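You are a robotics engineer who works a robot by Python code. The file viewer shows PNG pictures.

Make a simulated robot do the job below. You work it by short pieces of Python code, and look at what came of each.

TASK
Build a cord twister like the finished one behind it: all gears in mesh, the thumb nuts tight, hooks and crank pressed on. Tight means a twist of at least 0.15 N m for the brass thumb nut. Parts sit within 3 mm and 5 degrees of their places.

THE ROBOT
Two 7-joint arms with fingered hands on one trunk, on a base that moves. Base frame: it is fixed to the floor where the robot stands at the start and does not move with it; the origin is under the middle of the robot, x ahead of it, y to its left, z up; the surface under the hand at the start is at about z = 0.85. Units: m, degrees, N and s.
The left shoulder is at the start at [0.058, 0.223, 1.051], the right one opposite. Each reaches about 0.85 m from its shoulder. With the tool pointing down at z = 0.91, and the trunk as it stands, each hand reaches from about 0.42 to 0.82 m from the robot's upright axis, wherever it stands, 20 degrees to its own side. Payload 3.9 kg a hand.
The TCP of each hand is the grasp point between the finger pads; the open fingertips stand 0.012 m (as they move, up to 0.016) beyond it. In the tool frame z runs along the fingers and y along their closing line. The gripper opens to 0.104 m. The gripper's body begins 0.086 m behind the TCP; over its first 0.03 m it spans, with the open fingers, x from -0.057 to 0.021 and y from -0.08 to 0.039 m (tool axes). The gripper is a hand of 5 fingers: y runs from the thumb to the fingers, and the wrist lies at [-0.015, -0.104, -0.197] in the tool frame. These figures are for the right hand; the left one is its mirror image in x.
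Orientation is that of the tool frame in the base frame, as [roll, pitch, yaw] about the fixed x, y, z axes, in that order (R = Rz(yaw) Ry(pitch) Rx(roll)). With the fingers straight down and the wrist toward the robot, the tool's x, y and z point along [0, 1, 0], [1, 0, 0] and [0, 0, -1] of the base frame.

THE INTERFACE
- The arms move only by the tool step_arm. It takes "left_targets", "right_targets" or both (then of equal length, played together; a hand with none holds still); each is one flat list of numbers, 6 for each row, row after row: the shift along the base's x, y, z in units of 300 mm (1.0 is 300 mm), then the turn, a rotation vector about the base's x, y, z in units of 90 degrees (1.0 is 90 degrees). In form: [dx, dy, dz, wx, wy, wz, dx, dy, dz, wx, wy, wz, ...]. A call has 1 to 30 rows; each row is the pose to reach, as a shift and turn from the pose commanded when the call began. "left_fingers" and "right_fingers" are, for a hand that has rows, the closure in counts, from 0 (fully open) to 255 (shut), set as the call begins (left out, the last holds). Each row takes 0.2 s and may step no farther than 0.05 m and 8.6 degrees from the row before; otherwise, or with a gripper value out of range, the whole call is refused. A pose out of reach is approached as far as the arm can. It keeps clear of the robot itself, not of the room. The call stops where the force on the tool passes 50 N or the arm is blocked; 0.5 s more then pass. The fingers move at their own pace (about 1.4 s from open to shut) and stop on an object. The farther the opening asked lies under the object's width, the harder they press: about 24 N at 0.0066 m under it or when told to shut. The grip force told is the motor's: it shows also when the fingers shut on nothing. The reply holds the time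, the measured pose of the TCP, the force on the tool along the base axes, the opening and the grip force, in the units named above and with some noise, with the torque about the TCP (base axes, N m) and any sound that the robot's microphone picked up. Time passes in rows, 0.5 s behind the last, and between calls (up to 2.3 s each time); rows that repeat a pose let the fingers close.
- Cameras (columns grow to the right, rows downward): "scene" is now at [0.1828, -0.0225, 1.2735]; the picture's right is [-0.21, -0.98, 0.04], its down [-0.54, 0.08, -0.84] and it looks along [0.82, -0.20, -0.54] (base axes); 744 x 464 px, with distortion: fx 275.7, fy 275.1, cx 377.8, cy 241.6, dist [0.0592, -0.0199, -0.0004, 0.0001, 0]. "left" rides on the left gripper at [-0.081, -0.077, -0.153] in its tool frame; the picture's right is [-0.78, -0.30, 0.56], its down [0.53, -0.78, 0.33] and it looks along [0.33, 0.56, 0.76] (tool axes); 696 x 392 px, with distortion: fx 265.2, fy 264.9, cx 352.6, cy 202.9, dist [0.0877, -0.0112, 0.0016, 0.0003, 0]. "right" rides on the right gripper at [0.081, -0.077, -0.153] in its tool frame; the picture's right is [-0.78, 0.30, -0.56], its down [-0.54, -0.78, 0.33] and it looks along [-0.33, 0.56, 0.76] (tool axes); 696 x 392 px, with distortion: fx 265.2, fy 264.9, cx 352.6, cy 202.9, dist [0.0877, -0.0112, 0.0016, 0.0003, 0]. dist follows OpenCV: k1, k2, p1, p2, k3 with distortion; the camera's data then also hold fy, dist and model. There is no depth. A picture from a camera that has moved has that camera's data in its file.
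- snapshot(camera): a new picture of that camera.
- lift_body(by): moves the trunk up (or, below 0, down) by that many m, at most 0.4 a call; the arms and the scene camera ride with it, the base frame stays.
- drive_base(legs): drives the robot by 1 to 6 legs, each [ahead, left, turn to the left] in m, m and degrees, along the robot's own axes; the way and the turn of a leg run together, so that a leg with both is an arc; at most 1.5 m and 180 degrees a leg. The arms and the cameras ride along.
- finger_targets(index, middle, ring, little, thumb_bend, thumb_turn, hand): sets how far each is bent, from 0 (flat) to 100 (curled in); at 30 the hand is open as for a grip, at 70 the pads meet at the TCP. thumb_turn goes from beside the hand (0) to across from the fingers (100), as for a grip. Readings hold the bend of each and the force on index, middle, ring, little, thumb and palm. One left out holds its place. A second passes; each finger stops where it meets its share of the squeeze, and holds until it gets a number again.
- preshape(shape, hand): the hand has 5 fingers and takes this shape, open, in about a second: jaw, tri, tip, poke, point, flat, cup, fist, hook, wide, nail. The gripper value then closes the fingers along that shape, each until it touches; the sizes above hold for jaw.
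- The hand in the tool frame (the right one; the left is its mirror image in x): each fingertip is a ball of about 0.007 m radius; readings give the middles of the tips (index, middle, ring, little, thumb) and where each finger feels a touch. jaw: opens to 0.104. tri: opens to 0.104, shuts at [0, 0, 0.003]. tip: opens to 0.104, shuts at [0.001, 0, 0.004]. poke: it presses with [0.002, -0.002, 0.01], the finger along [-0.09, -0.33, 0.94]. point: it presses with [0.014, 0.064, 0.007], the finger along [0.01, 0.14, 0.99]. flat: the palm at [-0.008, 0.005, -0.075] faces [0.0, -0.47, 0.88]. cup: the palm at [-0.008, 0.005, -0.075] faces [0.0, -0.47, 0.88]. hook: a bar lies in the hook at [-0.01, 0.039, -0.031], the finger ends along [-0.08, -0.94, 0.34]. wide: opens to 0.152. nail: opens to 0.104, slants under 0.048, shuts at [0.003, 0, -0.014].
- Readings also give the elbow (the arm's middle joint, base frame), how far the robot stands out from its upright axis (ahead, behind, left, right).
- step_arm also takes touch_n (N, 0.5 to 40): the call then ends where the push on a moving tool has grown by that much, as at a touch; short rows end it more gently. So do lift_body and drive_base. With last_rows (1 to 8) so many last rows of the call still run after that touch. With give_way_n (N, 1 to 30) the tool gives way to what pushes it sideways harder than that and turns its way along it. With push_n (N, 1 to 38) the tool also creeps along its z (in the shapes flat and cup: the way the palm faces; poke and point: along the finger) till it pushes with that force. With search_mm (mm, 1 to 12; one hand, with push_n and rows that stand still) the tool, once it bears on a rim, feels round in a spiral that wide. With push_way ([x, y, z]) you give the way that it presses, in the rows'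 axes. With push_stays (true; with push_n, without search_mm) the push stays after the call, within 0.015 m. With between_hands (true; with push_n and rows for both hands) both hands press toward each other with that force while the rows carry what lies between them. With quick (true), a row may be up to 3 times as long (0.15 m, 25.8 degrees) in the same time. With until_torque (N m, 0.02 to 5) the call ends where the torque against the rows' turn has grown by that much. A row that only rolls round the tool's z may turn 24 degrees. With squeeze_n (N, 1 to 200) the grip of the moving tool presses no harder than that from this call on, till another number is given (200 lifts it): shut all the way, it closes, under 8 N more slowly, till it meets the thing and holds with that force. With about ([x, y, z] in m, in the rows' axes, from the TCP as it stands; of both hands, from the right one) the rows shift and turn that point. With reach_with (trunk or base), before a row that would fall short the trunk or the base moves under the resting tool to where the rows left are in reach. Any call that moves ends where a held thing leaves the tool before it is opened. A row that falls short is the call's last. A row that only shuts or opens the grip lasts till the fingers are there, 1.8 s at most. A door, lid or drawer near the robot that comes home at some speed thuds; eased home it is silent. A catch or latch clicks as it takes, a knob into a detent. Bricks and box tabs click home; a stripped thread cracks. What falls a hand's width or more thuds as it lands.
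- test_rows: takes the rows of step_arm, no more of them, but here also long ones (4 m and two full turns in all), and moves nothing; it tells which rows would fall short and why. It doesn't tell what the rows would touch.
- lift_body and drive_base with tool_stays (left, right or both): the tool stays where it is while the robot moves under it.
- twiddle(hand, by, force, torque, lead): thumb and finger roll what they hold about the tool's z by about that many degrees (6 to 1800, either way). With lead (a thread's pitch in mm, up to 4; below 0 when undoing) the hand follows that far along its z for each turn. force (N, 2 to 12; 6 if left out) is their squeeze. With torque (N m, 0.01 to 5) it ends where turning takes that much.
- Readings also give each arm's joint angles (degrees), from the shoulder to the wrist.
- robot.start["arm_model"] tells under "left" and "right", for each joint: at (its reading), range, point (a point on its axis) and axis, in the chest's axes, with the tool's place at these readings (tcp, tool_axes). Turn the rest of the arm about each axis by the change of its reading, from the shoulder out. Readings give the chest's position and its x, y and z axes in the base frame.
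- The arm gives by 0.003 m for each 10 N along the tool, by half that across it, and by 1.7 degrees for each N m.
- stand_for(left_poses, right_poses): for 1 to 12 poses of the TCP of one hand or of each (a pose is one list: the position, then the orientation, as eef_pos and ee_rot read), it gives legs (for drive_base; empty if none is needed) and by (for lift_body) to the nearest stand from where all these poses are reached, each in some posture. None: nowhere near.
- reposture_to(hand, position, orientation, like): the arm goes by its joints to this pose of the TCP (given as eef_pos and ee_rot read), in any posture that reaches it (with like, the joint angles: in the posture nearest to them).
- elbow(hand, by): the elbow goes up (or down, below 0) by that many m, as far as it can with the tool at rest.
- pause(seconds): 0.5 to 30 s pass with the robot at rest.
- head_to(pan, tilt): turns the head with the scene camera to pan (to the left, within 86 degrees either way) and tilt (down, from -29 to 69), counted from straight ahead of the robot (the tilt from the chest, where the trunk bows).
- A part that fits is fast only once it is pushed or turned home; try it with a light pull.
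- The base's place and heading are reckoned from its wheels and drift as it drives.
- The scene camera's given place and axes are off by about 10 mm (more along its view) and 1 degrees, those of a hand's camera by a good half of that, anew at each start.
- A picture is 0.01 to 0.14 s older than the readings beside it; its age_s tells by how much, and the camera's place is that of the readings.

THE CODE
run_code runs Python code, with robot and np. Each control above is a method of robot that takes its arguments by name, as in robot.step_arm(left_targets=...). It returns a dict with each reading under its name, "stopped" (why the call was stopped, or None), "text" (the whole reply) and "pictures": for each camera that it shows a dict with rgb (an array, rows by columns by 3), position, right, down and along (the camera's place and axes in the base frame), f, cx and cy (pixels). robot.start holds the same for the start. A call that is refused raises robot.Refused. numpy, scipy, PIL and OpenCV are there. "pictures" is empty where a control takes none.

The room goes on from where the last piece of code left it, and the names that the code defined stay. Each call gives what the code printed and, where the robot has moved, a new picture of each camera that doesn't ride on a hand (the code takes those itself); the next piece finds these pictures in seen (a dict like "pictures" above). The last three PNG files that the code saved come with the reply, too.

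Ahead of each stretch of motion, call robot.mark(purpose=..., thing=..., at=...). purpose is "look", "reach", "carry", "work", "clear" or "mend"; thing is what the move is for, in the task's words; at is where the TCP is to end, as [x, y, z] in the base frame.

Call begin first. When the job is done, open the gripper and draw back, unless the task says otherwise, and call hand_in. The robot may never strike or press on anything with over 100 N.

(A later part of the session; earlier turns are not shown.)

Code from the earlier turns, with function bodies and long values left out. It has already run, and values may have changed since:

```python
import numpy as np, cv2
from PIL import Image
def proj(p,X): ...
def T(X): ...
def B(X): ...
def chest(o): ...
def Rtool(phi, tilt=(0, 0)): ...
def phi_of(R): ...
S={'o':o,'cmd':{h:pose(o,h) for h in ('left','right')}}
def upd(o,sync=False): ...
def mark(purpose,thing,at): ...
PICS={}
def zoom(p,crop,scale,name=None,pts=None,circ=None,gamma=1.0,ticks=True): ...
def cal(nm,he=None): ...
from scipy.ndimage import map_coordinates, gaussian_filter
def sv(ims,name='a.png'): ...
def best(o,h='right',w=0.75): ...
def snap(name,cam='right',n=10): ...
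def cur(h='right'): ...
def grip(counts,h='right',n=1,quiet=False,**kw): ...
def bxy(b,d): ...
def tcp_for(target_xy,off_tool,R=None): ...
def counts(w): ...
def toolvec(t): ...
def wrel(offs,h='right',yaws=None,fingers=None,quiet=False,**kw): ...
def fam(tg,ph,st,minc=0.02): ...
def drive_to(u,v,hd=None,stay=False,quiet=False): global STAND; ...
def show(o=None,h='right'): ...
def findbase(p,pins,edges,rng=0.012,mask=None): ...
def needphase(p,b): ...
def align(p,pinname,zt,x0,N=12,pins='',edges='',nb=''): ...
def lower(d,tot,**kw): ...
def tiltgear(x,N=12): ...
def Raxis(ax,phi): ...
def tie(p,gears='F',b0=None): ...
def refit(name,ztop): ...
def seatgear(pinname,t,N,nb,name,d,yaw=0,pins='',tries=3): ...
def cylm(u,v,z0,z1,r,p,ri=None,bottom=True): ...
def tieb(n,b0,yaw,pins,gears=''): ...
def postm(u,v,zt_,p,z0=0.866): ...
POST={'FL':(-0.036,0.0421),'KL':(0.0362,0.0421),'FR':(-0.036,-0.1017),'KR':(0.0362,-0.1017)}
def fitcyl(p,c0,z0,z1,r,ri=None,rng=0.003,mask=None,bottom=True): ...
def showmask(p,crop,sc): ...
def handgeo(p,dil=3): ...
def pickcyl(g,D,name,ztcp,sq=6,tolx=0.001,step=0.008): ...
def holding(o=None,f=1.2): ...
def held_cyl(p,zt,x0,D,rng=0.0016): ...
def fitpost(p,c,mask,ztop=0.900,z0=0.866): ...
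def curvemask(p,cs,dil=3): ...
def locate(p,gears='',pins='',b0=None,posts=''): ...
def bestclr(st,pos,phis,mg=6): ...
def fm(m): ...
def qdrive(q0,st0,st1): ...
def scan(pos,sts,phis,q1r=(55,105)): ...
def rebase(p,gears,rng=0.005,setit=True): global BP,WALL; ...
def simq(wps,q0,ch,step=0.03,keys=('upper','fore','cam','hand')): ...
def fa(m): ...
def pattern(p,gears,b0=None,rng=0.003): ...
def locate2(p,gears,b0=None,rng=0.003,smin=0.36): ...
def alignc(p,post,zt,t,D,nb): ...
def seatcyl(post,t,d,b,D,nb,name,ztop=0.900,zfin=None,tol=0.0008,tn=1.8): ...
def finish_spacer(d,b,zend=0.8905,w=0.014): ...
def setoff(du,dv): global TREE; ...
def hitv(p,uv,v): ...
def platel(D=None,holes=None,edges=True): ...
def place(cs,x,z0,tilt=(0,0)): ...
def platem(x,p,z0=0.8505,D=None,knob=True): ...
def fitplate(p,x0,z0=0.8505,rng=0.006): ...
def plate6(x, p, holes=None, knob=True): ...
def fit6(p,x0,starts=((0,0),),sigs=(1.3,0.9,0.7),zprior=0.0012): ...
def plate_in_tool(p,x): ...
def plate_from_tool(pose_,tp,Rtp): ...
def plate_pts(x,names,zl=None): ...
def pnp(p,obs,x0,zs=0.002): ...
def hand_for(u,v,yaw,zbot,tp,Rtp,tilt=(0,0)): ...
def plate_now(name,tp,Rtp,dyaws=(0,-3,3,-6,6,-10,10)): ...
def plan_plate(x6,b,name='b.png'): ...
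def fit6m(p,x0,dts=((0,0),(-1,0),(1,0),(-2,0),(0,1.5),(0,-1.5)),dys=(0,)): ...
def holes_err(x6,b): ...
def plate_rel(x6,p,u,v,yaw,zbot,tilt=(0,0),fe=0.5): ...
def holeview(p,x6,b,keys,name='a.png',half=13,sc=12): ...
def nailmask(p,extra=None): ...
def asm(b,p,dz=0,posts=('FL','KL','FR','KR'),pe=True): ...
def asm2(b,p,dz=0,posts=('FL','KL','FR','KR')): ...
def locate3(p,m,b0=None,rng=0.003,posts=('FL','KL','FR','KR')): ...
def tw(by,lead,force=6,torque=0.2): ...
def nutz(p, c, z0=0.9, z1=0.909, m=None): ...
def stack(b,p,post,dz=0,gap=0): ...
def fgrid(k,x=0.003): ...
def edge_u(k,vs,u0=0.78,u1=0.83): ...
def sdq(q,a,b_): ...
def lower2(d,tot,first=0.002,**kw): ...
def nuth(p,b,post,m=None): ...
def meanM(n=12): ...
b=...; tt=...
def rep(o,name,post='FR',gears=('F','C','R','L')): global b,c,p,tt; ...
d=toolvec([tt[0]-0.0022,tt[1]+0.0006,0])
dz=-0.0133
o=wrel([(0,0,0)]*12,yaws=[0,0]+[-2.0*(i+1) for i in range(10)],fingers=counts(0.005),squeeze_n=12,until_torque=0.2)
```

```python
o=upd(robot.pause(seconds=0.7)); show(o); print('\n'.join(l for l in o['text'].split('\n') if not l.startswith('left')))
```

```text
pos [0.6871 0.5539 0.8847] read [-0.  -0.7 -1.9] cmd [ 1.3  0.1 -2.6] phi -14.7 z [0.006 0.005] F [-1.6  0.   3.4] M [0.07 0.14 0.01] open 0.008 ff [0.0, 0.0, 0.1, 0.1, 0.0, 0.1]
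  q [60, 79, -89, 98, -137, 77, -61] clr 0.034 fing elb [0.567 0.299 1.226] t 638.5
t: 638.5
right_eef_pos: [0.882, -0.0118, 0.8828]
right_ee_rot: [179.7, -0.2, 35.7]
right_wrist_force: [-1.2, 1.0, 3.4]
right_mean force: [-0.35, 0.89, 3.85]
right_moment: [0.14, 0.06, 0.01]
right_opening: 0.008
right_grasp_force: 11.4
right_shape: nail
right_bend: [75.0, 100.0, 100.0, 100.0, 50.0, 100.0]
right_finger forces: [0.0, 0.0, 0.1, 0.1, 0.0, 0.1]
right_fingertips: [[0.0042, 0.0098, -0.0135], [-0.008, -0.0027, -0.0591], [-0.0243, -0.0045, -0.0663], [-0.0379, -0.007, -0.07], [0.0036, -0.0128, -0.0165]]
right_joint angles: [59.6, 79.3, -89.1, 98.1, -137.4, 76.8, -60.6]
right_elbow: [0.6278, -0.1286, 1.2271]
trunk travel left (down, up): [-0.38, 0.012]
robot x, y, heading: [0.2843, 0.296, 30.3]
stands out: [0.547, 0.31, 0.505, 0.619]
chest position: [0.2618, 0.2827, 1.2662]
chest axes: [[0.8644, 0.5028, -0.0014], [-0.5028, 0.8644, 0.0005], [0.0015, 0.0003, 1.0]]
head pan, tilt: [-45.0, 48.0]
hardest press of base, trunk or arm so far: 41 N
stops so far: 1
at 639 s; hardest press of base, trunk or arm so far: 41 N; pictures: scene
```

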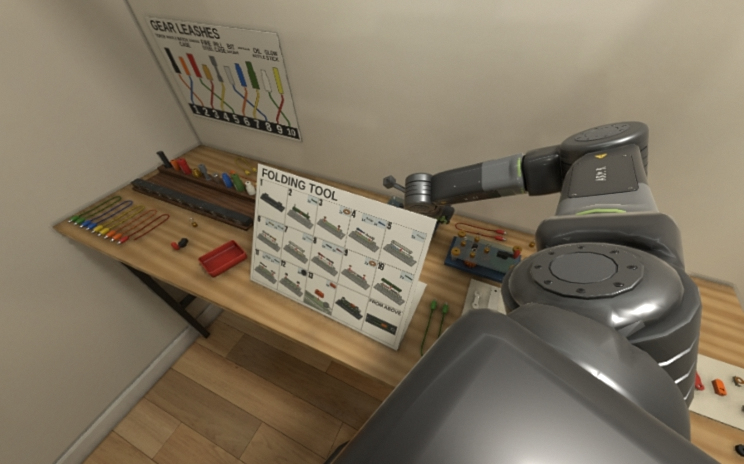

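```python
def unwrap(name,post='FR',b0=None,ztop=0.9028,gears=('F','C','R','L')):
    q=cal(name); bb,_,msg=locate2(q,list(gears),b0,smin=0.22); c=bxy(bb,POST[post]); zt_=ztop+bb[3]
    g,s=fitcyl(q,c,zt_-0.008,zt_,0.011,0.0032,rng=0.0016)
    A=np.radians(np.arange(0,360,1.0)+bb[2]); rows=[]
    for r,z in [(r,0) for r in np.arange(0.008,0.0125,0.0003)]+[(0.0108,-z) for z in np.arange(0,0.0085,0.0003)]:
        uv=proj(q,B(np.c_[g[0]+r*np.cos(A),g[1]+r*np.sin(A),np.full(360,zt_+z)])); rows.append(map_coordinates(q['f32'].mean(2),[uv[:,1],uv[:,0]],order=3))
    d=T(q['position'])[:2]-g; return np.array(rows),np.degrees(np.arctan2(d[1],d[0]))-bb[2],phi_of(q['pose'][1])
from scipy.ndimage import gaussian_filter1d
U={}
for k in ['r161','r162','r163','r166','r167','r168','r169','r170','r171','r173','r174','r175']: U[k]=unwrap(k)
U['r158']=unwrap('r158',b0=np.array([0.7299,0.6501,1.66]))
ims=[]
for k in ['r158']+list(U)[:-1]:
    a=U[k][0]; a=a-gaussian_filter1d(a,7,axis=1,mode='wrap'); im=cv2.resize(np.clip(128+a*22,0,255).astype(np.uint8),None,fx=3.5,fy=1.8,interpolation=cv2.INTER_CUBIC); cv2.putText(im,'%s %.0f'%(k,U[k][2]),(2,14),0,0.5,255,1); ims+=[im,np.zeros((3,im.shape[1]),np.uint8)]
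Image.fromarray(np.vstack(ims)).save('a.png')
for k in U:
    a,az,ph=U[k]; s=a[20:38].mean(0); s=s-gaussian_filter1d(s,7,mode='wrap'); th=np.arange(360); w=np.exp(-(((th-az+180)%360-180-0)/35)**2)
    sp={N:(s*w*np.exp(-1j*N*np.radians(th))).sum() for N in (16,18,20,22,24,26,28,30,32,36)}; N=max(sp,key=lambda n:abs(sp[n])); print(k,round(az),round(ph),N,round(abs(sp[N]),1),'phase24 %.1f'%(np.degrees(-np.angle(sp[24]))/24%15))
```

```text
r161 147 12 24 51.8 phase24 7.5
r162 150 15 24 80.6 phase24 7.0
r163 150 15 24 37.2 phase24 8.0
r166 126 -9 24 87.0 phase24 6.4
r167 140 5 24 91.8 phase24 6.4
r168 140 5 18 44.7 phase24 5.3
r169 126 -9 18 67.6 phase24 10.4
r170 142 5 24 74.8 phase24 7.1
r171 141 5 24 57.2 phase24 7.3
r173 141 5 16 25.4 phase24 3.1
r174 141 5 26 36.3 phase24 5.2
r175 121 -15 16 44.2 phase24 0.3
r158 116 -15 28 32.8 phase24 2.2
at 639 s; hardest press of base, trunk or arm so far: 41 N; pictures: a.png
```

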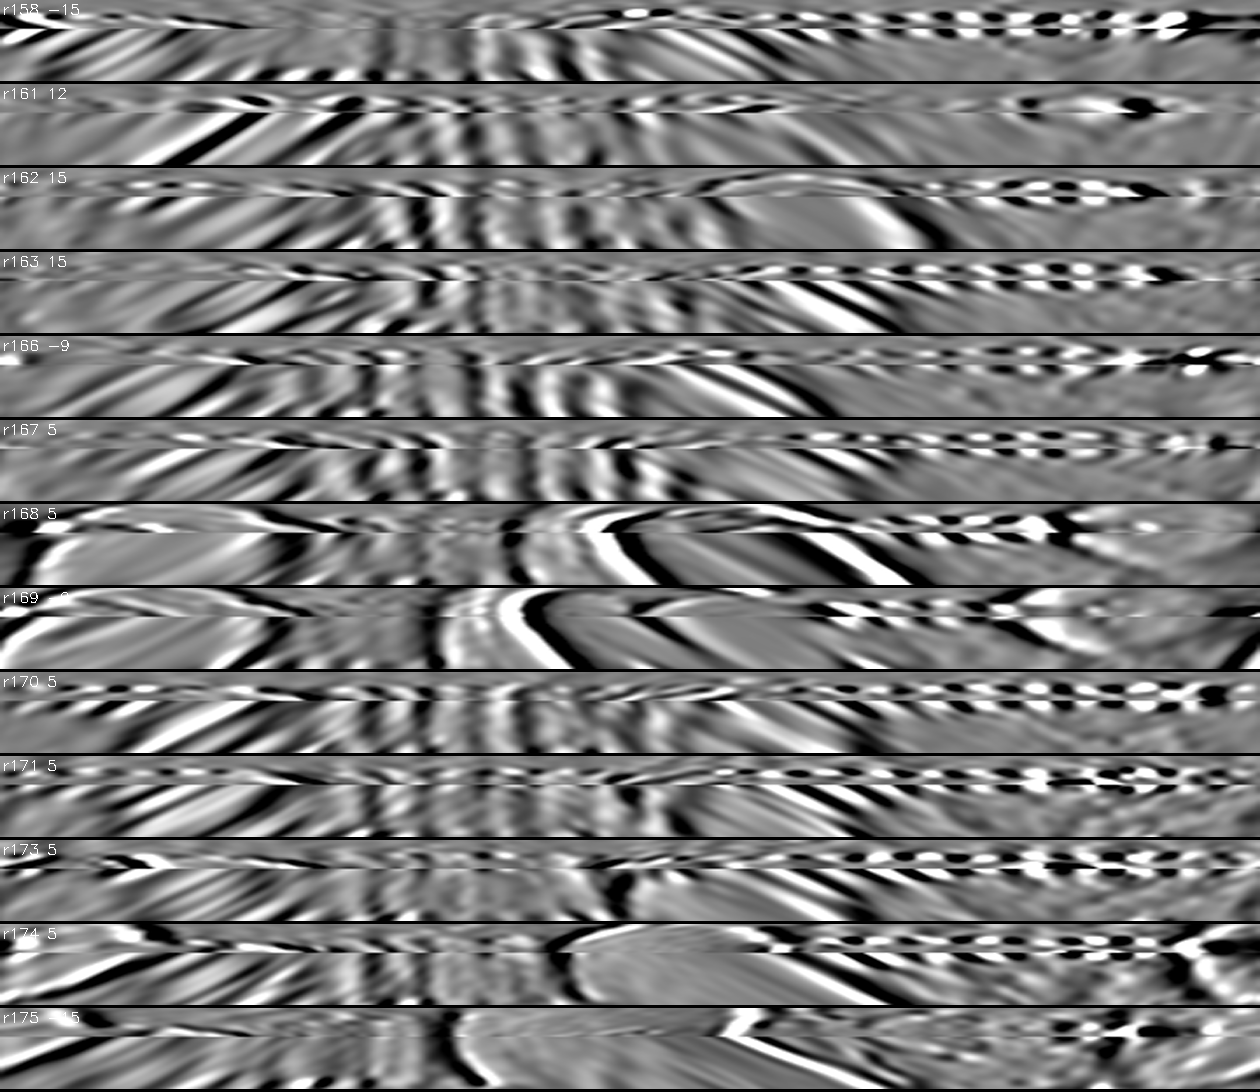

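```python
def kphase(a,a0=230,a1=330):
    s=a[8:12].mean(0); s=s-gaussian_filter1d(s,6,mode='wrap'); th=np.arange(360); x=((th-a0)%360)/((a1-a0)%360); w=np.where(x<1,np.sin(np.pi*np.clip(x,0,1))**2,0)
    z=(s*w*np.exp(-1j*24*np.radians(th))).sum()/w.sum(); return round(np.degrees(-np.angle(z))/24%15,1),round(abs(z),2)
for k in U: print(k,round(U[k][2]),kphase(U[k][0]),kphase(U[k][0],235,290))
p=snap('r176',n=30); U['r176']=unwrap('r176'); print(kphase(U['r176'][0]),kphase(U['r176'][0],250,310))
sv([zoom(cal('r174'),(325,225,385,285),10,gamma=0.7),zoom(p,(325,225,385,285),10,gamma=0.7)])
```

```text
r161 12 (2.4, 0.78) (3.3, 0.5)
r162 15 (11.0, 2.1) (10.1, 0.79)
r163 15 (9.9, 2.99) (10.1, 2.91)
r166 -9 (7.6, 1.63) (8.0, 1.48)
r167 5 (9.0, 2.41) (9.2, 2.06)
r168 5 (9.2, 3.94) (9.0, 3.19)
r169 -9 (0.6, 1.82) (0.3, 2.31)
r170 5 (10.4, 3.3) (10.1, 2.82)
r171 5 (10.3, 3.29) (10.5, 3.35)
r173 5 (10.5, 4.25) (10.5, 4.84)
r174 5 (11.9, 3.39) (11.3, 3.18)
r175 -15 (11.5, 0.94) (13.9, 0.48)
r158 -15 (6.4, 3.92) (7.0, 3.08)
(8.6, 1.39) (8.6, 1.38)
at 639 s; hardest press of base, trunk or arm so far: 41 N; pictures: a.png
```

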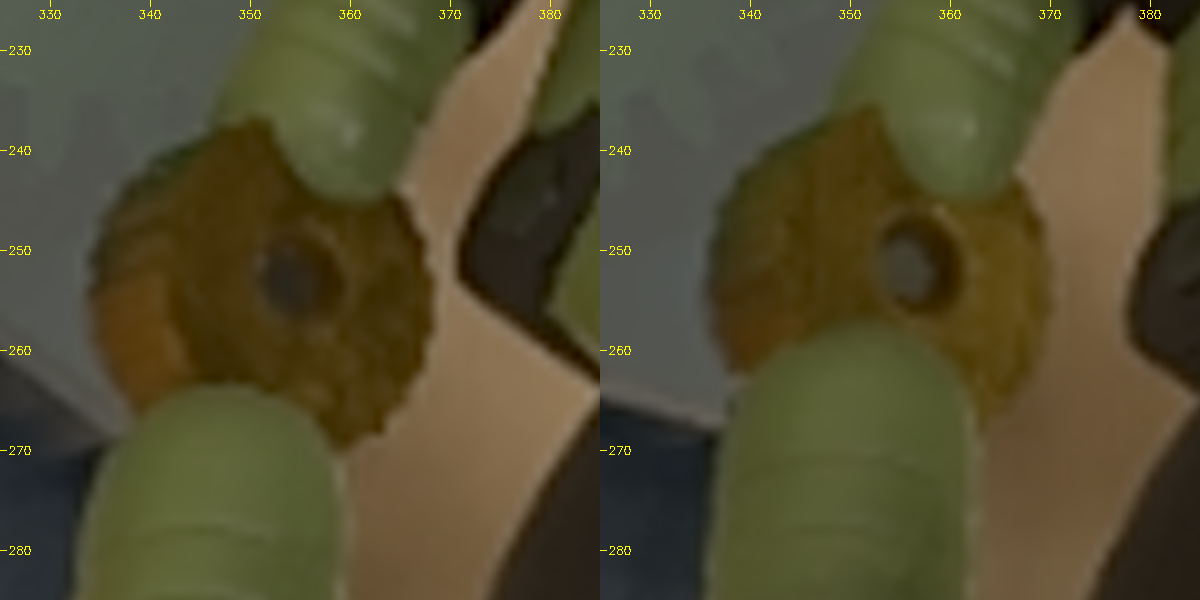

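```python
ps=[robot.snapshot(camera='right')['pictures']['right'] for _ in range(8)]
print([ (k,ps[0][k]) for k in ps[0] if k not in('rgb',)]); print([q.get('age_s') for q in ps])
ims=[zoom(dict(rgb=q['rgb']),(330,230,380,275),6,gamma=0.7,ticks=False) for q in ps]
Image.fromarray(np.vstack([np.hstack(ims[:4]),np.hstack(ims[4:])])).save('a.png')
print([np.abs(q['rgb'][230:275,330:380].astype(float)-ps[0]['rgb'][230:275,330:380]).mean().round(2) for q in ps],[np.abs(q['rgb'][30:75,30:80].astype(float)-ps[0]['rgb'][30:75,30:80]).mean().round(2) for q in ps])
```

```text
[('position', array([0.9017, 0.0978, 1.0368])), ('right', array([-0.4621, -0.6932,  0.5531])), ('down', array([-0.885 ,  0.3189, -0.3396])), ('along', array([ 0.059 , -0.6463, -0.7607])), ('f', 265.2), ('cx', 352.6), ('cy', 202.9), ('fy', 264.9), ('dist', array([ 0.0877, -0.0112,  0.0016,  0.0003,  0.    ])), ('model', 'radial'), ('age_s', 0.097)]
[0.097, 0.097, 0.097, 0.097, 0.097, 0.097, 0.097, 0.097]
[0.0, 2.47, 2.58, 0.85, 2.09, 2.09, 3.82, 1.72] [0.0, 4.53, 4.65, 1.06, 3.81, 3.8, 7.05, 2.95]
at 639 s; hardest press of base, trunk or arm so far: 41 N; pictures: a.png
```

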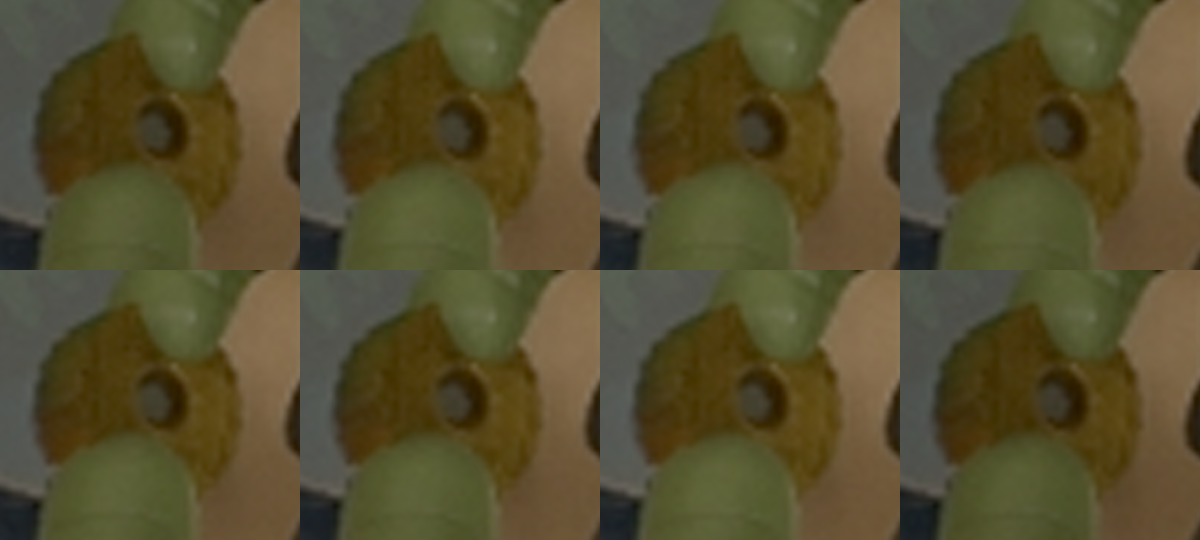

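```python
mark('work','thumb nut',cur())
o=wrel([(0,0,0)]*9,yaws=[-2.5*(i+1) for i in range(9)],until_torque=0.2); print(o['stopped'])
rep(o,'r177')
U['r177']=unwrap('r177')
def showU(ks,name='b.png'):
    ims=[]
    for k in ks:
        a=U[k][0]; a=a-gaussian_filter1d(a,7,axis=1,mode='wrap'); im=cv2.resize(np.clip(128+a*22,0,255).astype(np.uint8),None,fx=3.5,fy=3,interpolation=cv2.INTER_CUBIC); cv2.putText(im,'%s %.0f'%(k,U[k][2]),(2,14),0,0.5,255,1); ims+=[im,np.zeros((3,im.shape[1]),np.uint8)]
    im=np.vstack(ims); im=np.dstack([im]*3)
    for a in range(0,360,15): im[::6,int(a*3.5)]=(255,0,0)
    Image.fromarray(im).save(name)
showU(['r171','r174','r175','r176','r177'])
```

```text
pos [0.6876 0.5547 0.8863] read [-0.2  0.7 -0. ] cmd [ 0.9 -0.8 -4.2] phi -37.1 z [0.008 0.006] F [-1.3  2.2  3.1] M [ 0.01 -0.07  0.04] open 0.0064 ff [11.5, 0.0, 0.0, 0.1, 12.4, 0.1]
  q [60, 73, -86, 90, -129, 89, -47] clr 0.035 fing elb [0.567 0.331 1.211] t 640.9
None
tips [[4.4, 9.1, -13.2], [-8.0, -2.7, -59.1], [0.9, -13.8, -14.3]] touch [[3.5, 6.8, -12.0], None, None, None, [1.9, -11.9, -13.5]] grasp 9.2
[ 0.7275  0.6556 -2.7147  0.0002]  F0.41 C0.42 R0.35 L0.34 res 0.04 nut top in tool [  0.4  -1.3 -16.7]
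at 641 s; hardest press of base, trunk or arm so far: 41 N; pictures: scene, a.png, b.png
```

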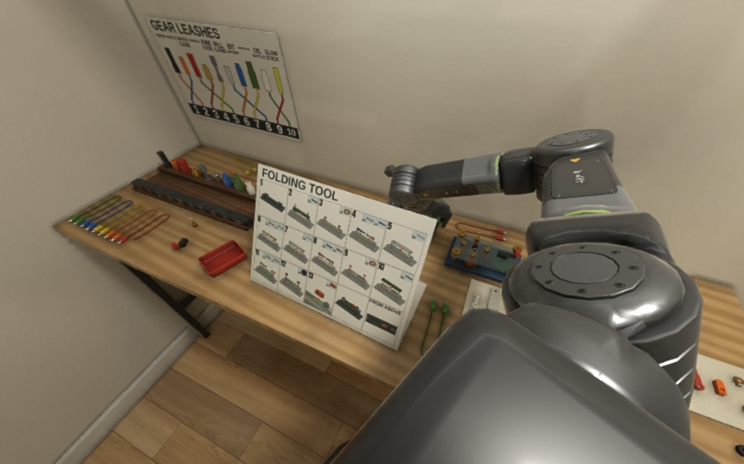

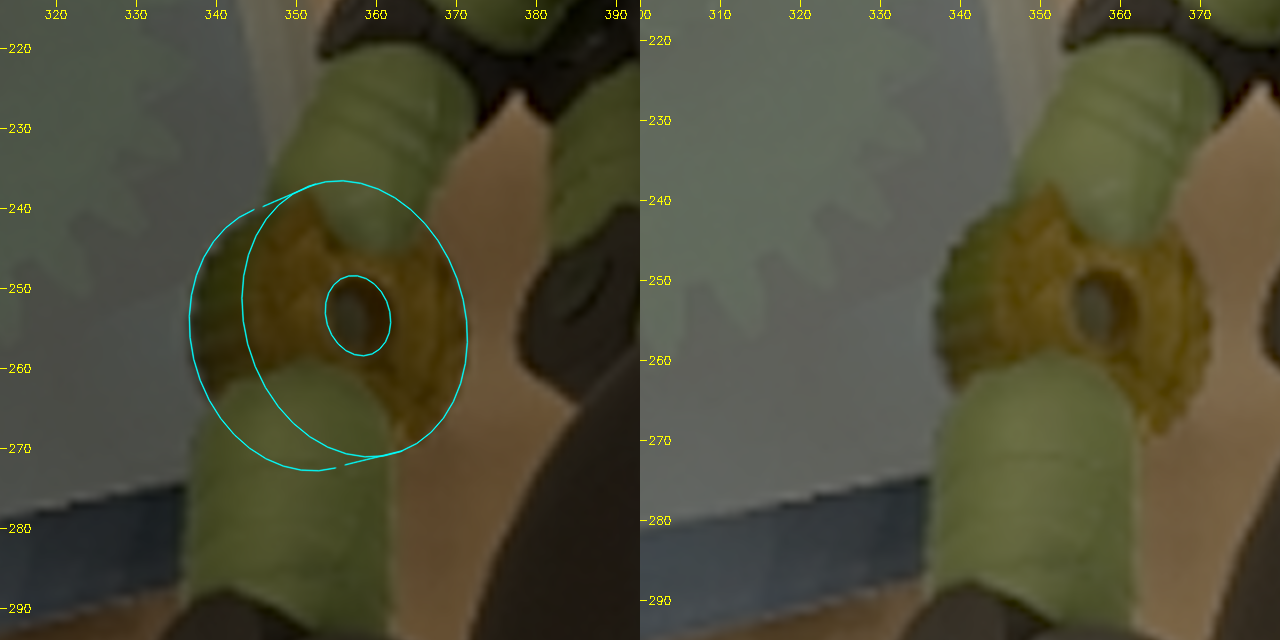

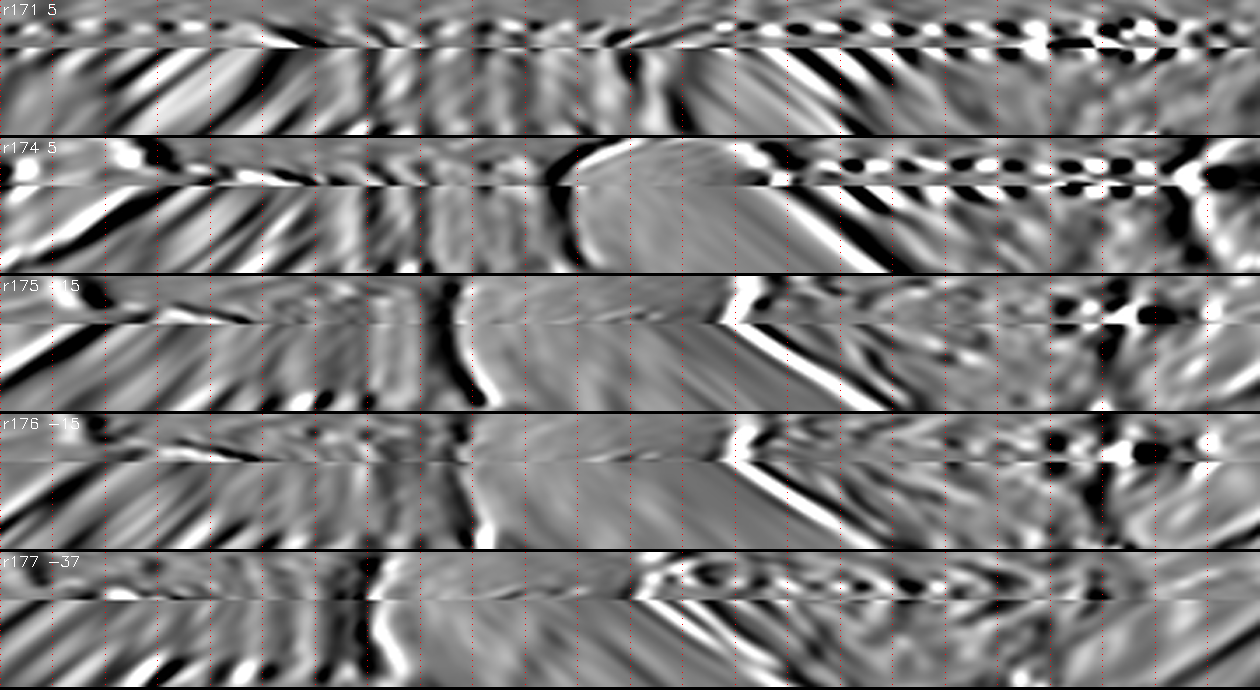

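```python
last=None
for k in PICS:
    oo=PICS[k].get('o',{})
    if PICS[k].get('cam')!='right' or 'right_fingertips' not in oo: continue
    ff=oo['right_finger forces']; g_=oo['right_grasp_force']
    if max(ff)<0.8 and g_<1.5: continue
    ft=np.array(oo['right_fingertips'])*1e3; tc=oo.get('right_touch') or [None]*5
    key=(oo['right_shape'],round(oo['right_opening'],3),round(g_))
    if key==last: continue
    last=key
    print(k,oo['right_shape'],'op %.1f'%(oo['right_opening']*1e3),'mot',g_,'ff',[ff[0],ff[1],ff[4]],'tips dy %.1f'%(ft[0,1]-ft[4,1]),'touch dy',None if tc[0] is None or tc[4] is None else round((tc[0][1]-tc[4][1])*1e3,1))
```

```text
r9 tip op 26.0 mot 5.1 ff [4.5, 0.0, 4.2] tips dy 41.8 touch dy 33.8
r10 tip op 41.4 mot 0.1 ff [1.2, 0.0, 0.0] tips dy 57.5 touch dy None
r11 tip op 29.0 mot 7.0 ff [8.4, 0.0, 6.6] tips dy 42.1 touch dy 35.2
r12 tip op 28.3 mot 6.7 ff [7.4, 0.0, 6.9] tips dy 41.8 touch dy 33.8
r13 tip op 29.2 mot 6.5 ff [7.8, 0.1, 7.2] tips dy 40.8 touch dy 33.5
r14 tip op 29.2 mot 6.7 ff [7.8, 0.1, 7.1] tips dy 40.8 touch dy 35.2
r15 tip op 27.7 mot 7.0 ff [7.3, 0.0, 6.5] tips dy 41.9 touch dy 34.6
r16 tip op 26.7 mot 7.3 ff [7.4, 0.0, 8.2] tips dy 40.9 touch dy 34.3
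r17 tip op 28.4 mot 6.6 ff [7.1, 0.0, 9.0] tips dy 41.7 touch dy 33.5
r18 tip op 26.7 mot 6.9 ff [7.4, 0.0, 8.1] tips dy 40.8 touch dy 33.4
r22 tip op 0.2 mot 6.9 ff [0.0, 0.0, 0.0] tips dy 8.6 touch dy None
r24 tip op 16.3 mot 0.1 ff [0.0, 2.9, 0.0] tips dy 34.0 touch dy None
r26 tip op 4.5 mot 5.1 ff [4.1, 0.0, 4.0] tips dy 17.0 touch dy 5.4
r28 tip op 4.8 mot 2.7 ff [2.3, 0.0, 2.3] tips dy 17.0 touch dy 5.4
r34 tip op 0.0 mot 5.2 ff [5.2, 0.0, 5.2] tips dy 16.1 touch dy 5.7
r45 tip op 0.0 mot 4.5 ff [4.4, 0.1, 4.4] tips dy 15.1 touch dy 5.0
r46a tip op 0.0 mot 4.9 ff [4.4, 0.0, 4.5] tips dy 15.1 touch dy 6.4
r52c tip op 0.0 mot 3.6 ff [4.0, 0.0, 3.6] tips dy 15.6 touch dy 6.0
r53 tip op 0.0 mot 3.3 ff [0.1, 0.0, 0.0] tips dy 11.0 touch dy None
r54 tip op 0.0 mot 5.1 ff [0.0, 0.0, 0.0] tips dy 11.4 touch dy None
r611a tip op 0.0 mot 5.8 ff [7.1, 0.0, 7.0] tips dy 15.8 touch dy 3.9
r611c tip op 0.0 mot 5.2 ff [7.0, 0.1, 7.1] tips dy 15.8 touch dy 5.6
r66 tip op 11.8 mot 4.7 ff [0.1, 0.0, 0.0] tips dy 13.9 touch dy None
r69 tri op 5.4 mot 3.8 ff [2.7, 2.0, 4.2] tips dy 19.9 touch dy 10.3
r70 tri op 5.6 mot 4.3 ff [2.7, 2.7, 4.5] tips dy 19.9 touch dy 10.5
r72 tri op 4.2 mot 5.0 ff [3.3, 2.8, 5.2] tips dy 19.9 touch dy 10.9
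r78 tip op 0.1 mot 4.3 ff [6.4, 0.0, 6.4] tips dy 16.5 touch dy 4.8
r810a tip op 0.1 mot 4.8 ff [6.5, 0.1, 6.5] tips dy 16.5 touch dy 5.8
r83 tip op 0.1 mot 4.1 ff [6.4, 0.1, 6.4] tips dy 15.9 touch dy 6.8
r89 tri op 6.1 mot 6.0 ff [2.6, 2.2, 4.3] tips dy 19.5 touch dy 9.7
r91 tri op 5.1 mot 4.0 ff [2.6, 1.4, 3.5] tips dy 20.0 touch dy 9.2
r92a tri op 4.6 mot 5.0 ff [2.3, 2.1, 3.7] tips dy 21.0 touch dy 10.1
r92c tri op 5.6 mot 5.8 ff [3.3, 2.5, 4.9] tips dy 20.3 touch dy 9.6
r97 tri op 3.0 mot 5.8 ff [3.4, 3.0, 5.8] tips dy 20.9 touch dy 10.9
r98 tri op 1.9 mot 5.8 ff [3.6, 4.1, 6.6] tips dy 18.7 touch dy 11.4
r107 tri op 6.9 mot 4.4 ff [1.6, 2.3, 3.8] tips dy 20.9 touch dy 10.4
r108 tri op 4.1 mot 4.9 ff [2.1, 2.7, 4.3] tips dy 21.1 touch dy 12.2
r110a tri op 5.1 mot 4.6 ff [2.7, 2.6, 3.9] tips dy 21.1 touch dy 11.1
r110c tri op 5.8 mot 4.9 ff [2.8, 2.7, 4.1] tips dy 21.1 touch dy 11.1
r112 tri op 6.0 mot 3.6 ff [3.0, 3.7, 3.8] tips dy 20.9 touch dy 10.3
r116 tri op 3.8 mot 18.0 ff [11.9, 13.5, 16.0] tips dy 18.2 touch dy 9.6
r117 tri op 3.4 mot 17.9 ff [7.8, 9.5, 15.2] tips dy 16.4 touch dy 9.5
r120 tri op 4.0 mot 17.8 ff [14.8, 18.4, 14.7] tips dy 14.7 touch dy 8.7
r121 tri op 0.2 mot 17.9 ff [9.7, 20.0, 17.9] tips dy 7.3 touch dy 5.8
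r123 fingers op 0.2 mot 0.4 ff [0.0, 1.5, 0.1] tips dy 7.4 touch dy None
r127 tri op 6.6 mot 9.8 ff [5.2, 3.2, 7.8] tips dy 20.3 touch dy 12.5
r128 tri op 8.8 mot 6.8 ff [4.5, 2.7, 5.2] tips dy 20.4 touch dy 11.5
r129 tri op 7.8 mot 10.6 ff [4.4, 3.1, 6.7] tips dy 20.2 touch dy 10.3
r130 tri op 7.3 mot 10.1 ff [5.9, 3.9, 7.6] tips dy 20.2 touch dy 11.0
r133 tri op 6.4 mot 10.1 ff [4.9, 5.0, 8.6] tips dy 20.0 touch dy 11.4
r137 tri op 6.8 mot 10.0 ff [6.8, 6.3, 8.7] tips dy 21.1 touch dy 10.6
r141 nail op 32.3 mot 0.1 ff [3.0, 0.0, 0.0] tips dy 47.0 touch dy None
r142 nail op 17.9 mot 5.3 ff [4.4, 0.0, 2.5] tips dy 32.6 touch dy 26.4
r143 nail op 16.0 mot 0.6 ff [1.1, 0.1, 1.0] tips dy 33.8 touch dy 19.5
r145 nail op 14.4 mot 5.2 ff [5.6, 0.0, 5.6] tips dy 29.8 touch dy 20.5
r151 tip op 32.5 mot 2.8 ff [0.0, 0.0, 0.0] tips dy 45.4 touch dy None
r152 tip op 31.3 mot 0.0 ff [2.3, 0.1, 0.0] tips dy 46.9 touch dy None
r153 tip op 18.8 mot 5.4 ff [5.3, 0.0, 5.8] tips dy 30.7 touch dy 25.2
r154 tip op 20.2 mot 2.9 ff [2.2, 0.0, 2.1] tips dy 31.6 touch dy 21.3
r159 tip op 3.0 mot 9.0 ff [0.0, 0.0, 0.0] tips dy 7.4 touch dy None
r164 tri op 2.6 mot 2.1 ff [1.7, 2.2, 0.9] tips dy 22.0 touch dy 17.0
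r165 tri op 1.4 mot 13.9 ff [14.5, 36.4, 61.1] tips dy 10.7 touch dy 14.5
r168 tri op 15.5 mot 3.1 ff [0.2, 0.2, 1.3] tips dy 25.1 touch dy None
r169 tri op 10.3 mot 7.6 ff [0.7, 1.4, 1.7] tips dy 21.4 touch dy 16.8
r172 nail op 14.6 mot 5.9 ff [6.2, 0.0, 5.6] tips dy 30.4 touch dy 20.2
r174 nail op 9.9 mot 5.8 ff [6.5, 0.0, 3.9] tips dy 26.4 touch dy 18.5
r175 nail op 6.8 mot 8.0 ff [0.0, 0.0, 0.1] tips dy 22.5 touch dy None
r176 nail op 8.0 mot 11.4 ff [0.0, 0.0, 0.0] tips dy 22.6 touch dy None
r177 nail op 6.4 mot 9.2 ff [11.5, 0.0, 12.4] tips dy 22.9 touch dy 18.7
at 641 s; hardest press of base, trunk or arm so far: 41 N; pictures: none, as the robot has not moved
```

```python
q,m=simq([(cur(),-85)],S['o']['right_joint angles'],chest(S['o'])); print(q.round(),fa(m))
o=wrel([(0,0,0)]*4,yaws=[-2,-4,-6,-6],until_torque=0.2); print(o['stopped'],o.get('right_mean force'))
rep(o,'r178')
U['r178']=unwrap('r178'); showU(['r175','r177','r178'])
sv([zoom(cal('r177'),(328,228,382,278),12,gamma=0.6),zoom(p,(328,228,382,278),12,gamma=0.6)],'c.png')
```

```text
[  61.   61.  -79.   64. -110.  105.  -22.] 0.057f e0.000 j6:9 q6:90 dq2 up86 fo57 ha58 ca133 fi35 wa25
pos [0.6879 0.5555 0.8857] read [-0.4 -0.4 -0.9] cmd [ 0.6 -1.5 -3.6] phi -43.3 z [0.007 0.006] F [1.2 2.7 0.5] M [-0.08  0.01 -0.07] open 0.0052 ff [4.8, 0.1, 0.1, 0.0, 4.6, 0.0]
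  q [60, 72, -85, 88, -126, 92, -44] clr 0.037 fing elb [0.567 0.34  1.206] t 642.2
None None
tips [[4.1, 8.5, -13.0], [-7.7, -3.3, -54.3], [3.1, -15.9, -13.5]] touch [[3.7, 6.4, -12.4], None, None, None, [1.7, -12.5, -13.8]] grasp 1.6
[ 0.7259  0.6559 -2.6935 -0.0005]  F0.41 C0.43 R0.34 L0.28 res 0.03 nut top in tool [ -1.4  -2.3 -16.6]
at 642 s; hardest press of base, trunk or arm so far: 41 N; pictures: scene, a.png, b.png, c.png
```

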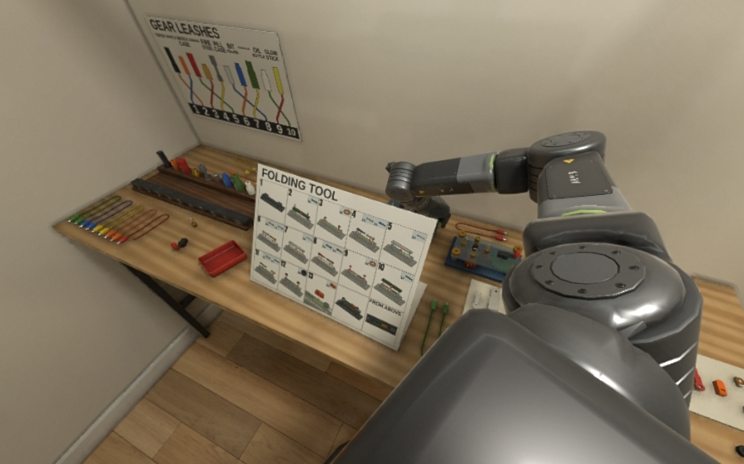

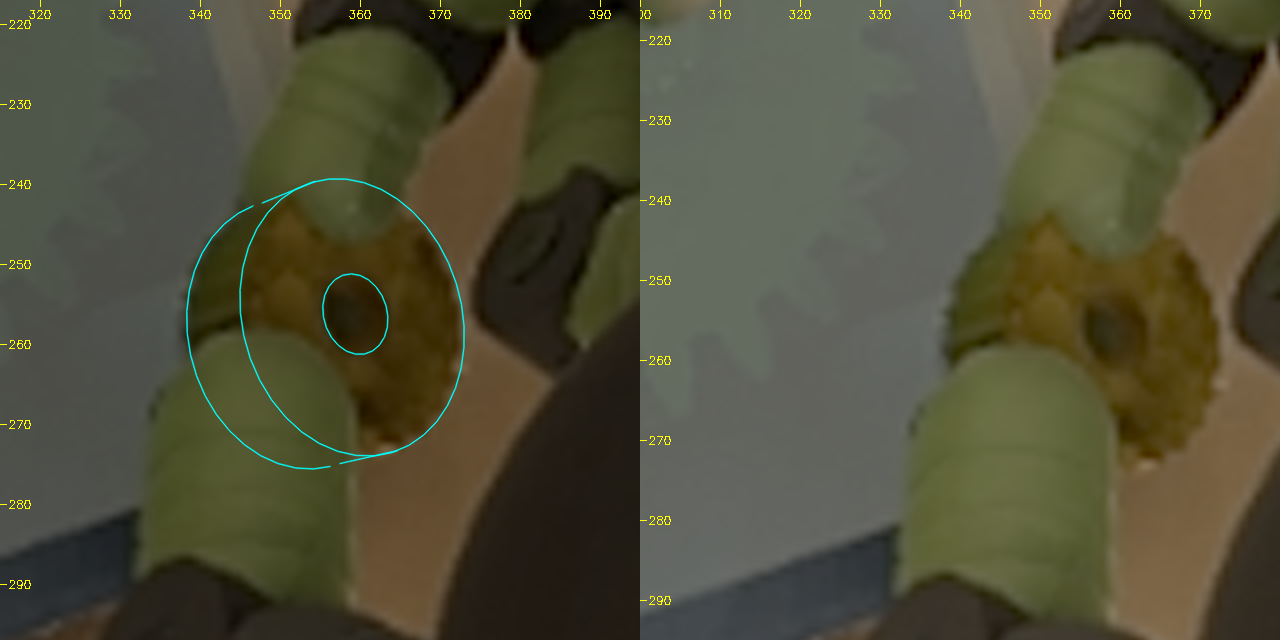

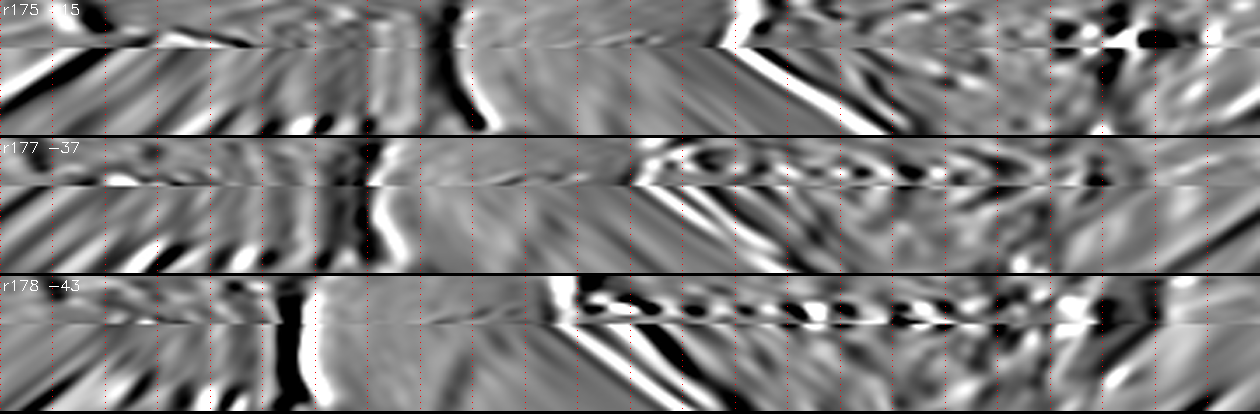

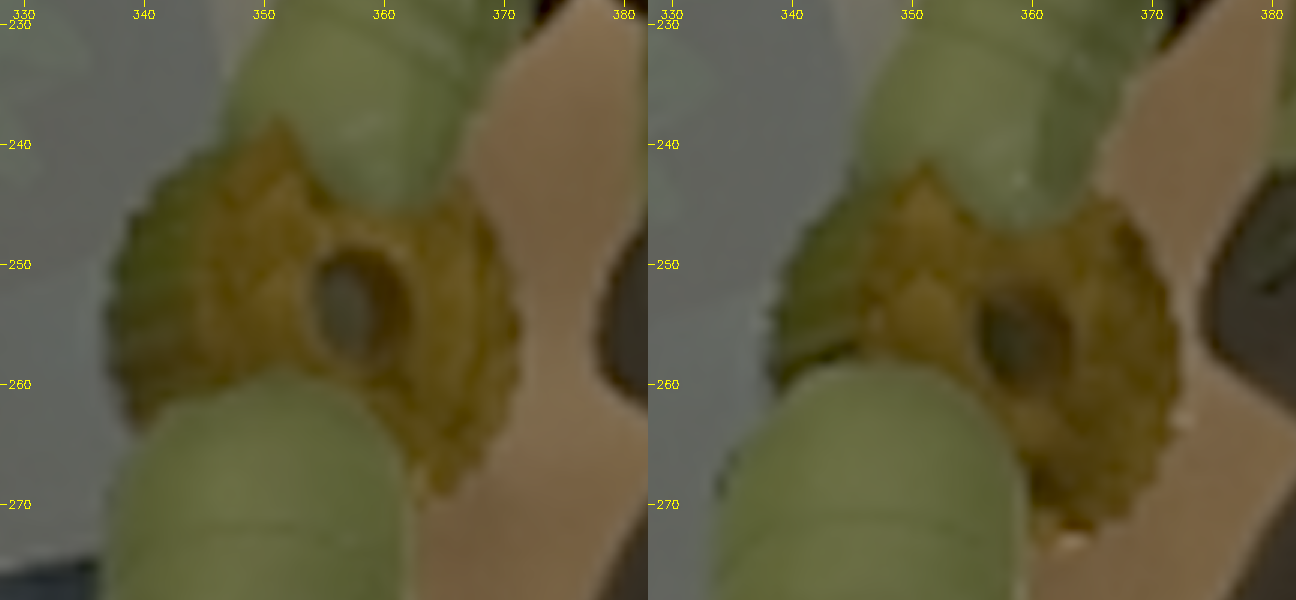

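```python
BP=b[:3].copy(); S['cmd']['right']=best(S['o'],'right',0.5)
mark('reach','thumb nut',cur()+[0,0,0.002])
o=wrel([(0,0,0),(0,0,0)],fingers=counts(0.028),squeeze_n=6,quiet=True)
p=snap('r179'); b,cs,msg=locate2(p,['F','C','R','L'],smin=0.22); c=bxy(b,POST['FR']); U['r179']=unwrap('r179'); print(b,kphase(U['r179'][0],190,280))
xy=tcp_for(c,(0.0025,-0.0008),Rtool(8)); dd=np.r_[xy,0.9028+b[3]-0.0146]-cur(); print(dd)
n=7; o=wrel([dd*min(1,(i+1)/4) for i in range(n)],yaws=[(8-phi_of(p['pose'][1]))*(i+1)/n for i in range(n)])
rep(o,'r180'); U['r180']=unwrap('r180'); print(kphase(U['r180'][0]),nuth(p,b,'FR',nailmask(p)*0+1))
```

```text
[ 0.72582432  0.65515884 -2.7314511  -0.00078881] (9.0, 2.14)
[-0.00145254 -0.00076132  0.00236617]
pos [0.6855 0.5533 0.8867] read [ 1.6  0.4 -0.4] cmd [0.7 1.3 1. ] phi 8.2 z [-0.001  0.003] F [0.6 0.  0.1] M [-0.01  0.    0.02] open 0.0281 ff [0.0, 0.0, 0.1, 0.1, 0.0, 0.0]
  q [56, 86, -88, 103, -143, 61, -76] clr 0.041 fing elb [0.562 0.265 1.241] t 648.7
tips [[1.7, 21.3, -14.8], [-8.5, -3.5, -47.0], [2.0, -21.6, -15.0]] touch [] grasp 0.1
[ 0.7278  0.6552 -2.7771 -0.0012]  F0.50 C0.41 R0.33 L0.34 res 0.05 nut top in tool [  1.9   1.7 -14.9]
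(10.9, 3.91) (0.6, 0.9032)
at 649 s; hardest press of base, trunk or arm so far: 41 N; pictures: scene, a.png
```

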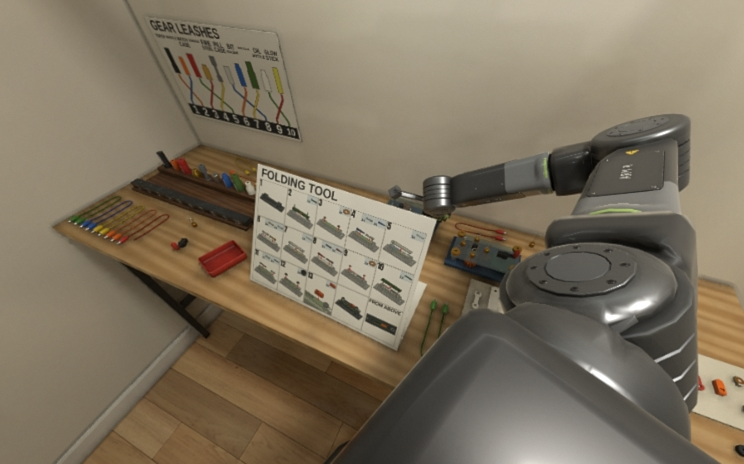

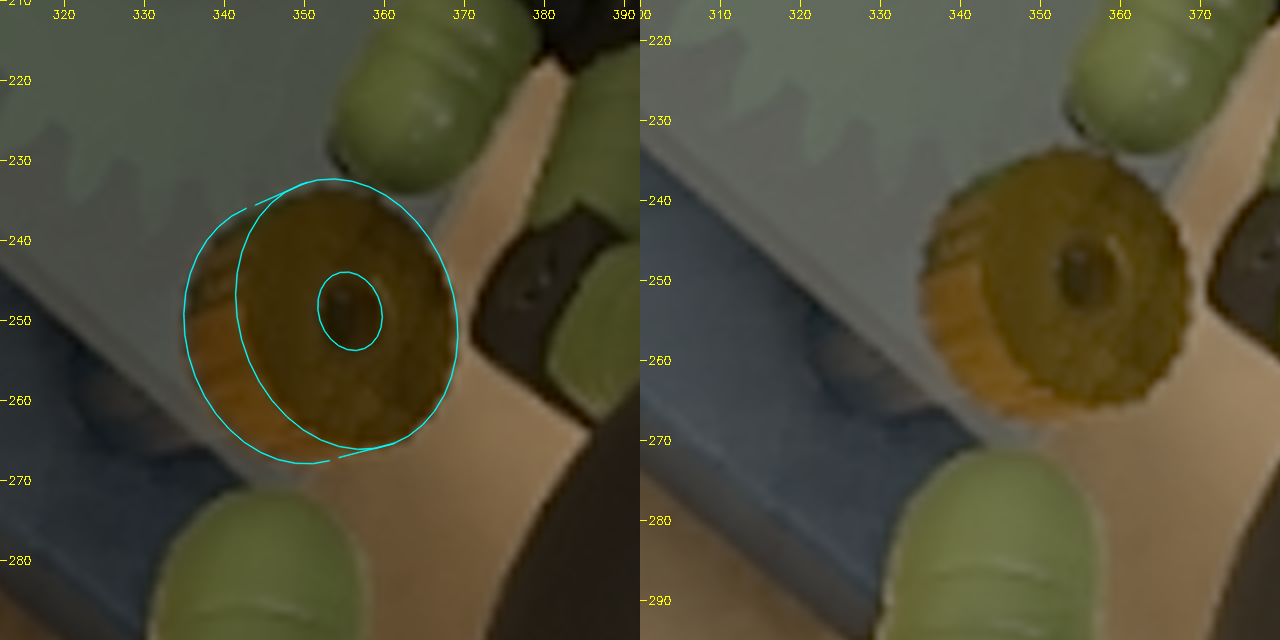

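```python
BP=b[:3].copy()
d=toolvec([tt[0]-0.0025,tt[1]+0.0008,0])*0.8; d[2]=0
o=wrel([d,d],quiet=True)
o=grip(255,squeeze_n=6); rep(o,'r181')
mark('work','thumb nut',cur())
o=wrel([(0,0,0)]*4,yaws=[-2.5,-5,-7.5,-7.5],until_torque=0.2); rep(o,'r182'); U['r181']=unwrap('r181'); U['r182']=unwrap('r182'); print(kphase(U['r181'][0]),kphase(U['r182'][0])); showU(['r180','r181','r182'])
```

```text
pos [0.688  0.5523 0.8867] read [ 0.7  1.8 -0.4] cmd [0.3 2.  1.1] phi 8.0 z [-0.001  0.003] F [ 1.6 -1.4 -0.2] M [0.01 0.01 0.03] open 0.0166 ff [5.1, 0.0, 0.1, 0.1, 3.7, 0.0]
  q [56, 86, -88, 102, -143, 61, -76] clr 0.04 fing elb [0.564 0.264 1.241] t 650.7
tips [[2.8, 14.6, -14.1], [-7.9, -2.8, -50.0], [1.9, -17.0, -15.8]] touch [[2.8, 9.8, -12.4], None, None, None, [4.2, -10.4, -14.7]] grasp 5.8
[ 0.7285  0.6551 -2.7699 -0.0012]  F0.50 C0.41 R0.33 L0.34 res 0.06 nut top in tool [  3.   0. -15.]
pos [0.6878 0.5514 0.8867] read [-0.5  0.6 -0.5] cmd [0.5 3.  1.1] phi 0.6 z [0.003 0.007] F [-0.8 -1.1 -0.5] M [0.06 0.02 0.02] open 0.0161 ff [2.5, 0.1, 0.0, 0.0, 3.7, 0.0]
  q [56, 84, -88, 102, -142, 66, -71] clr 0.035 fing elb [0.565 0.272 1.236] t 651.7
tips [[3.1, 13.8, -12.6], [-7.4, -3.6, -54.5], [1.9, -17.0, -15.8]] touch [[5.0, 8.9, -12.8], None, None, None, [4.0, -12.5, -14.8]] grasp 2.5
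[ 0.728   0.6552 -2.8162 -0.0011]  F0.50 C0.42 R0.34 L0.34 res 0.06 nut top in tool [  4.1  -0.7 -15. ]
(11.1, 4.15) (12.1, 2.66)
at 652 s; hardest press of base, trunk or arm so far: 41 N; pictures: scene, a.png, b.png
```

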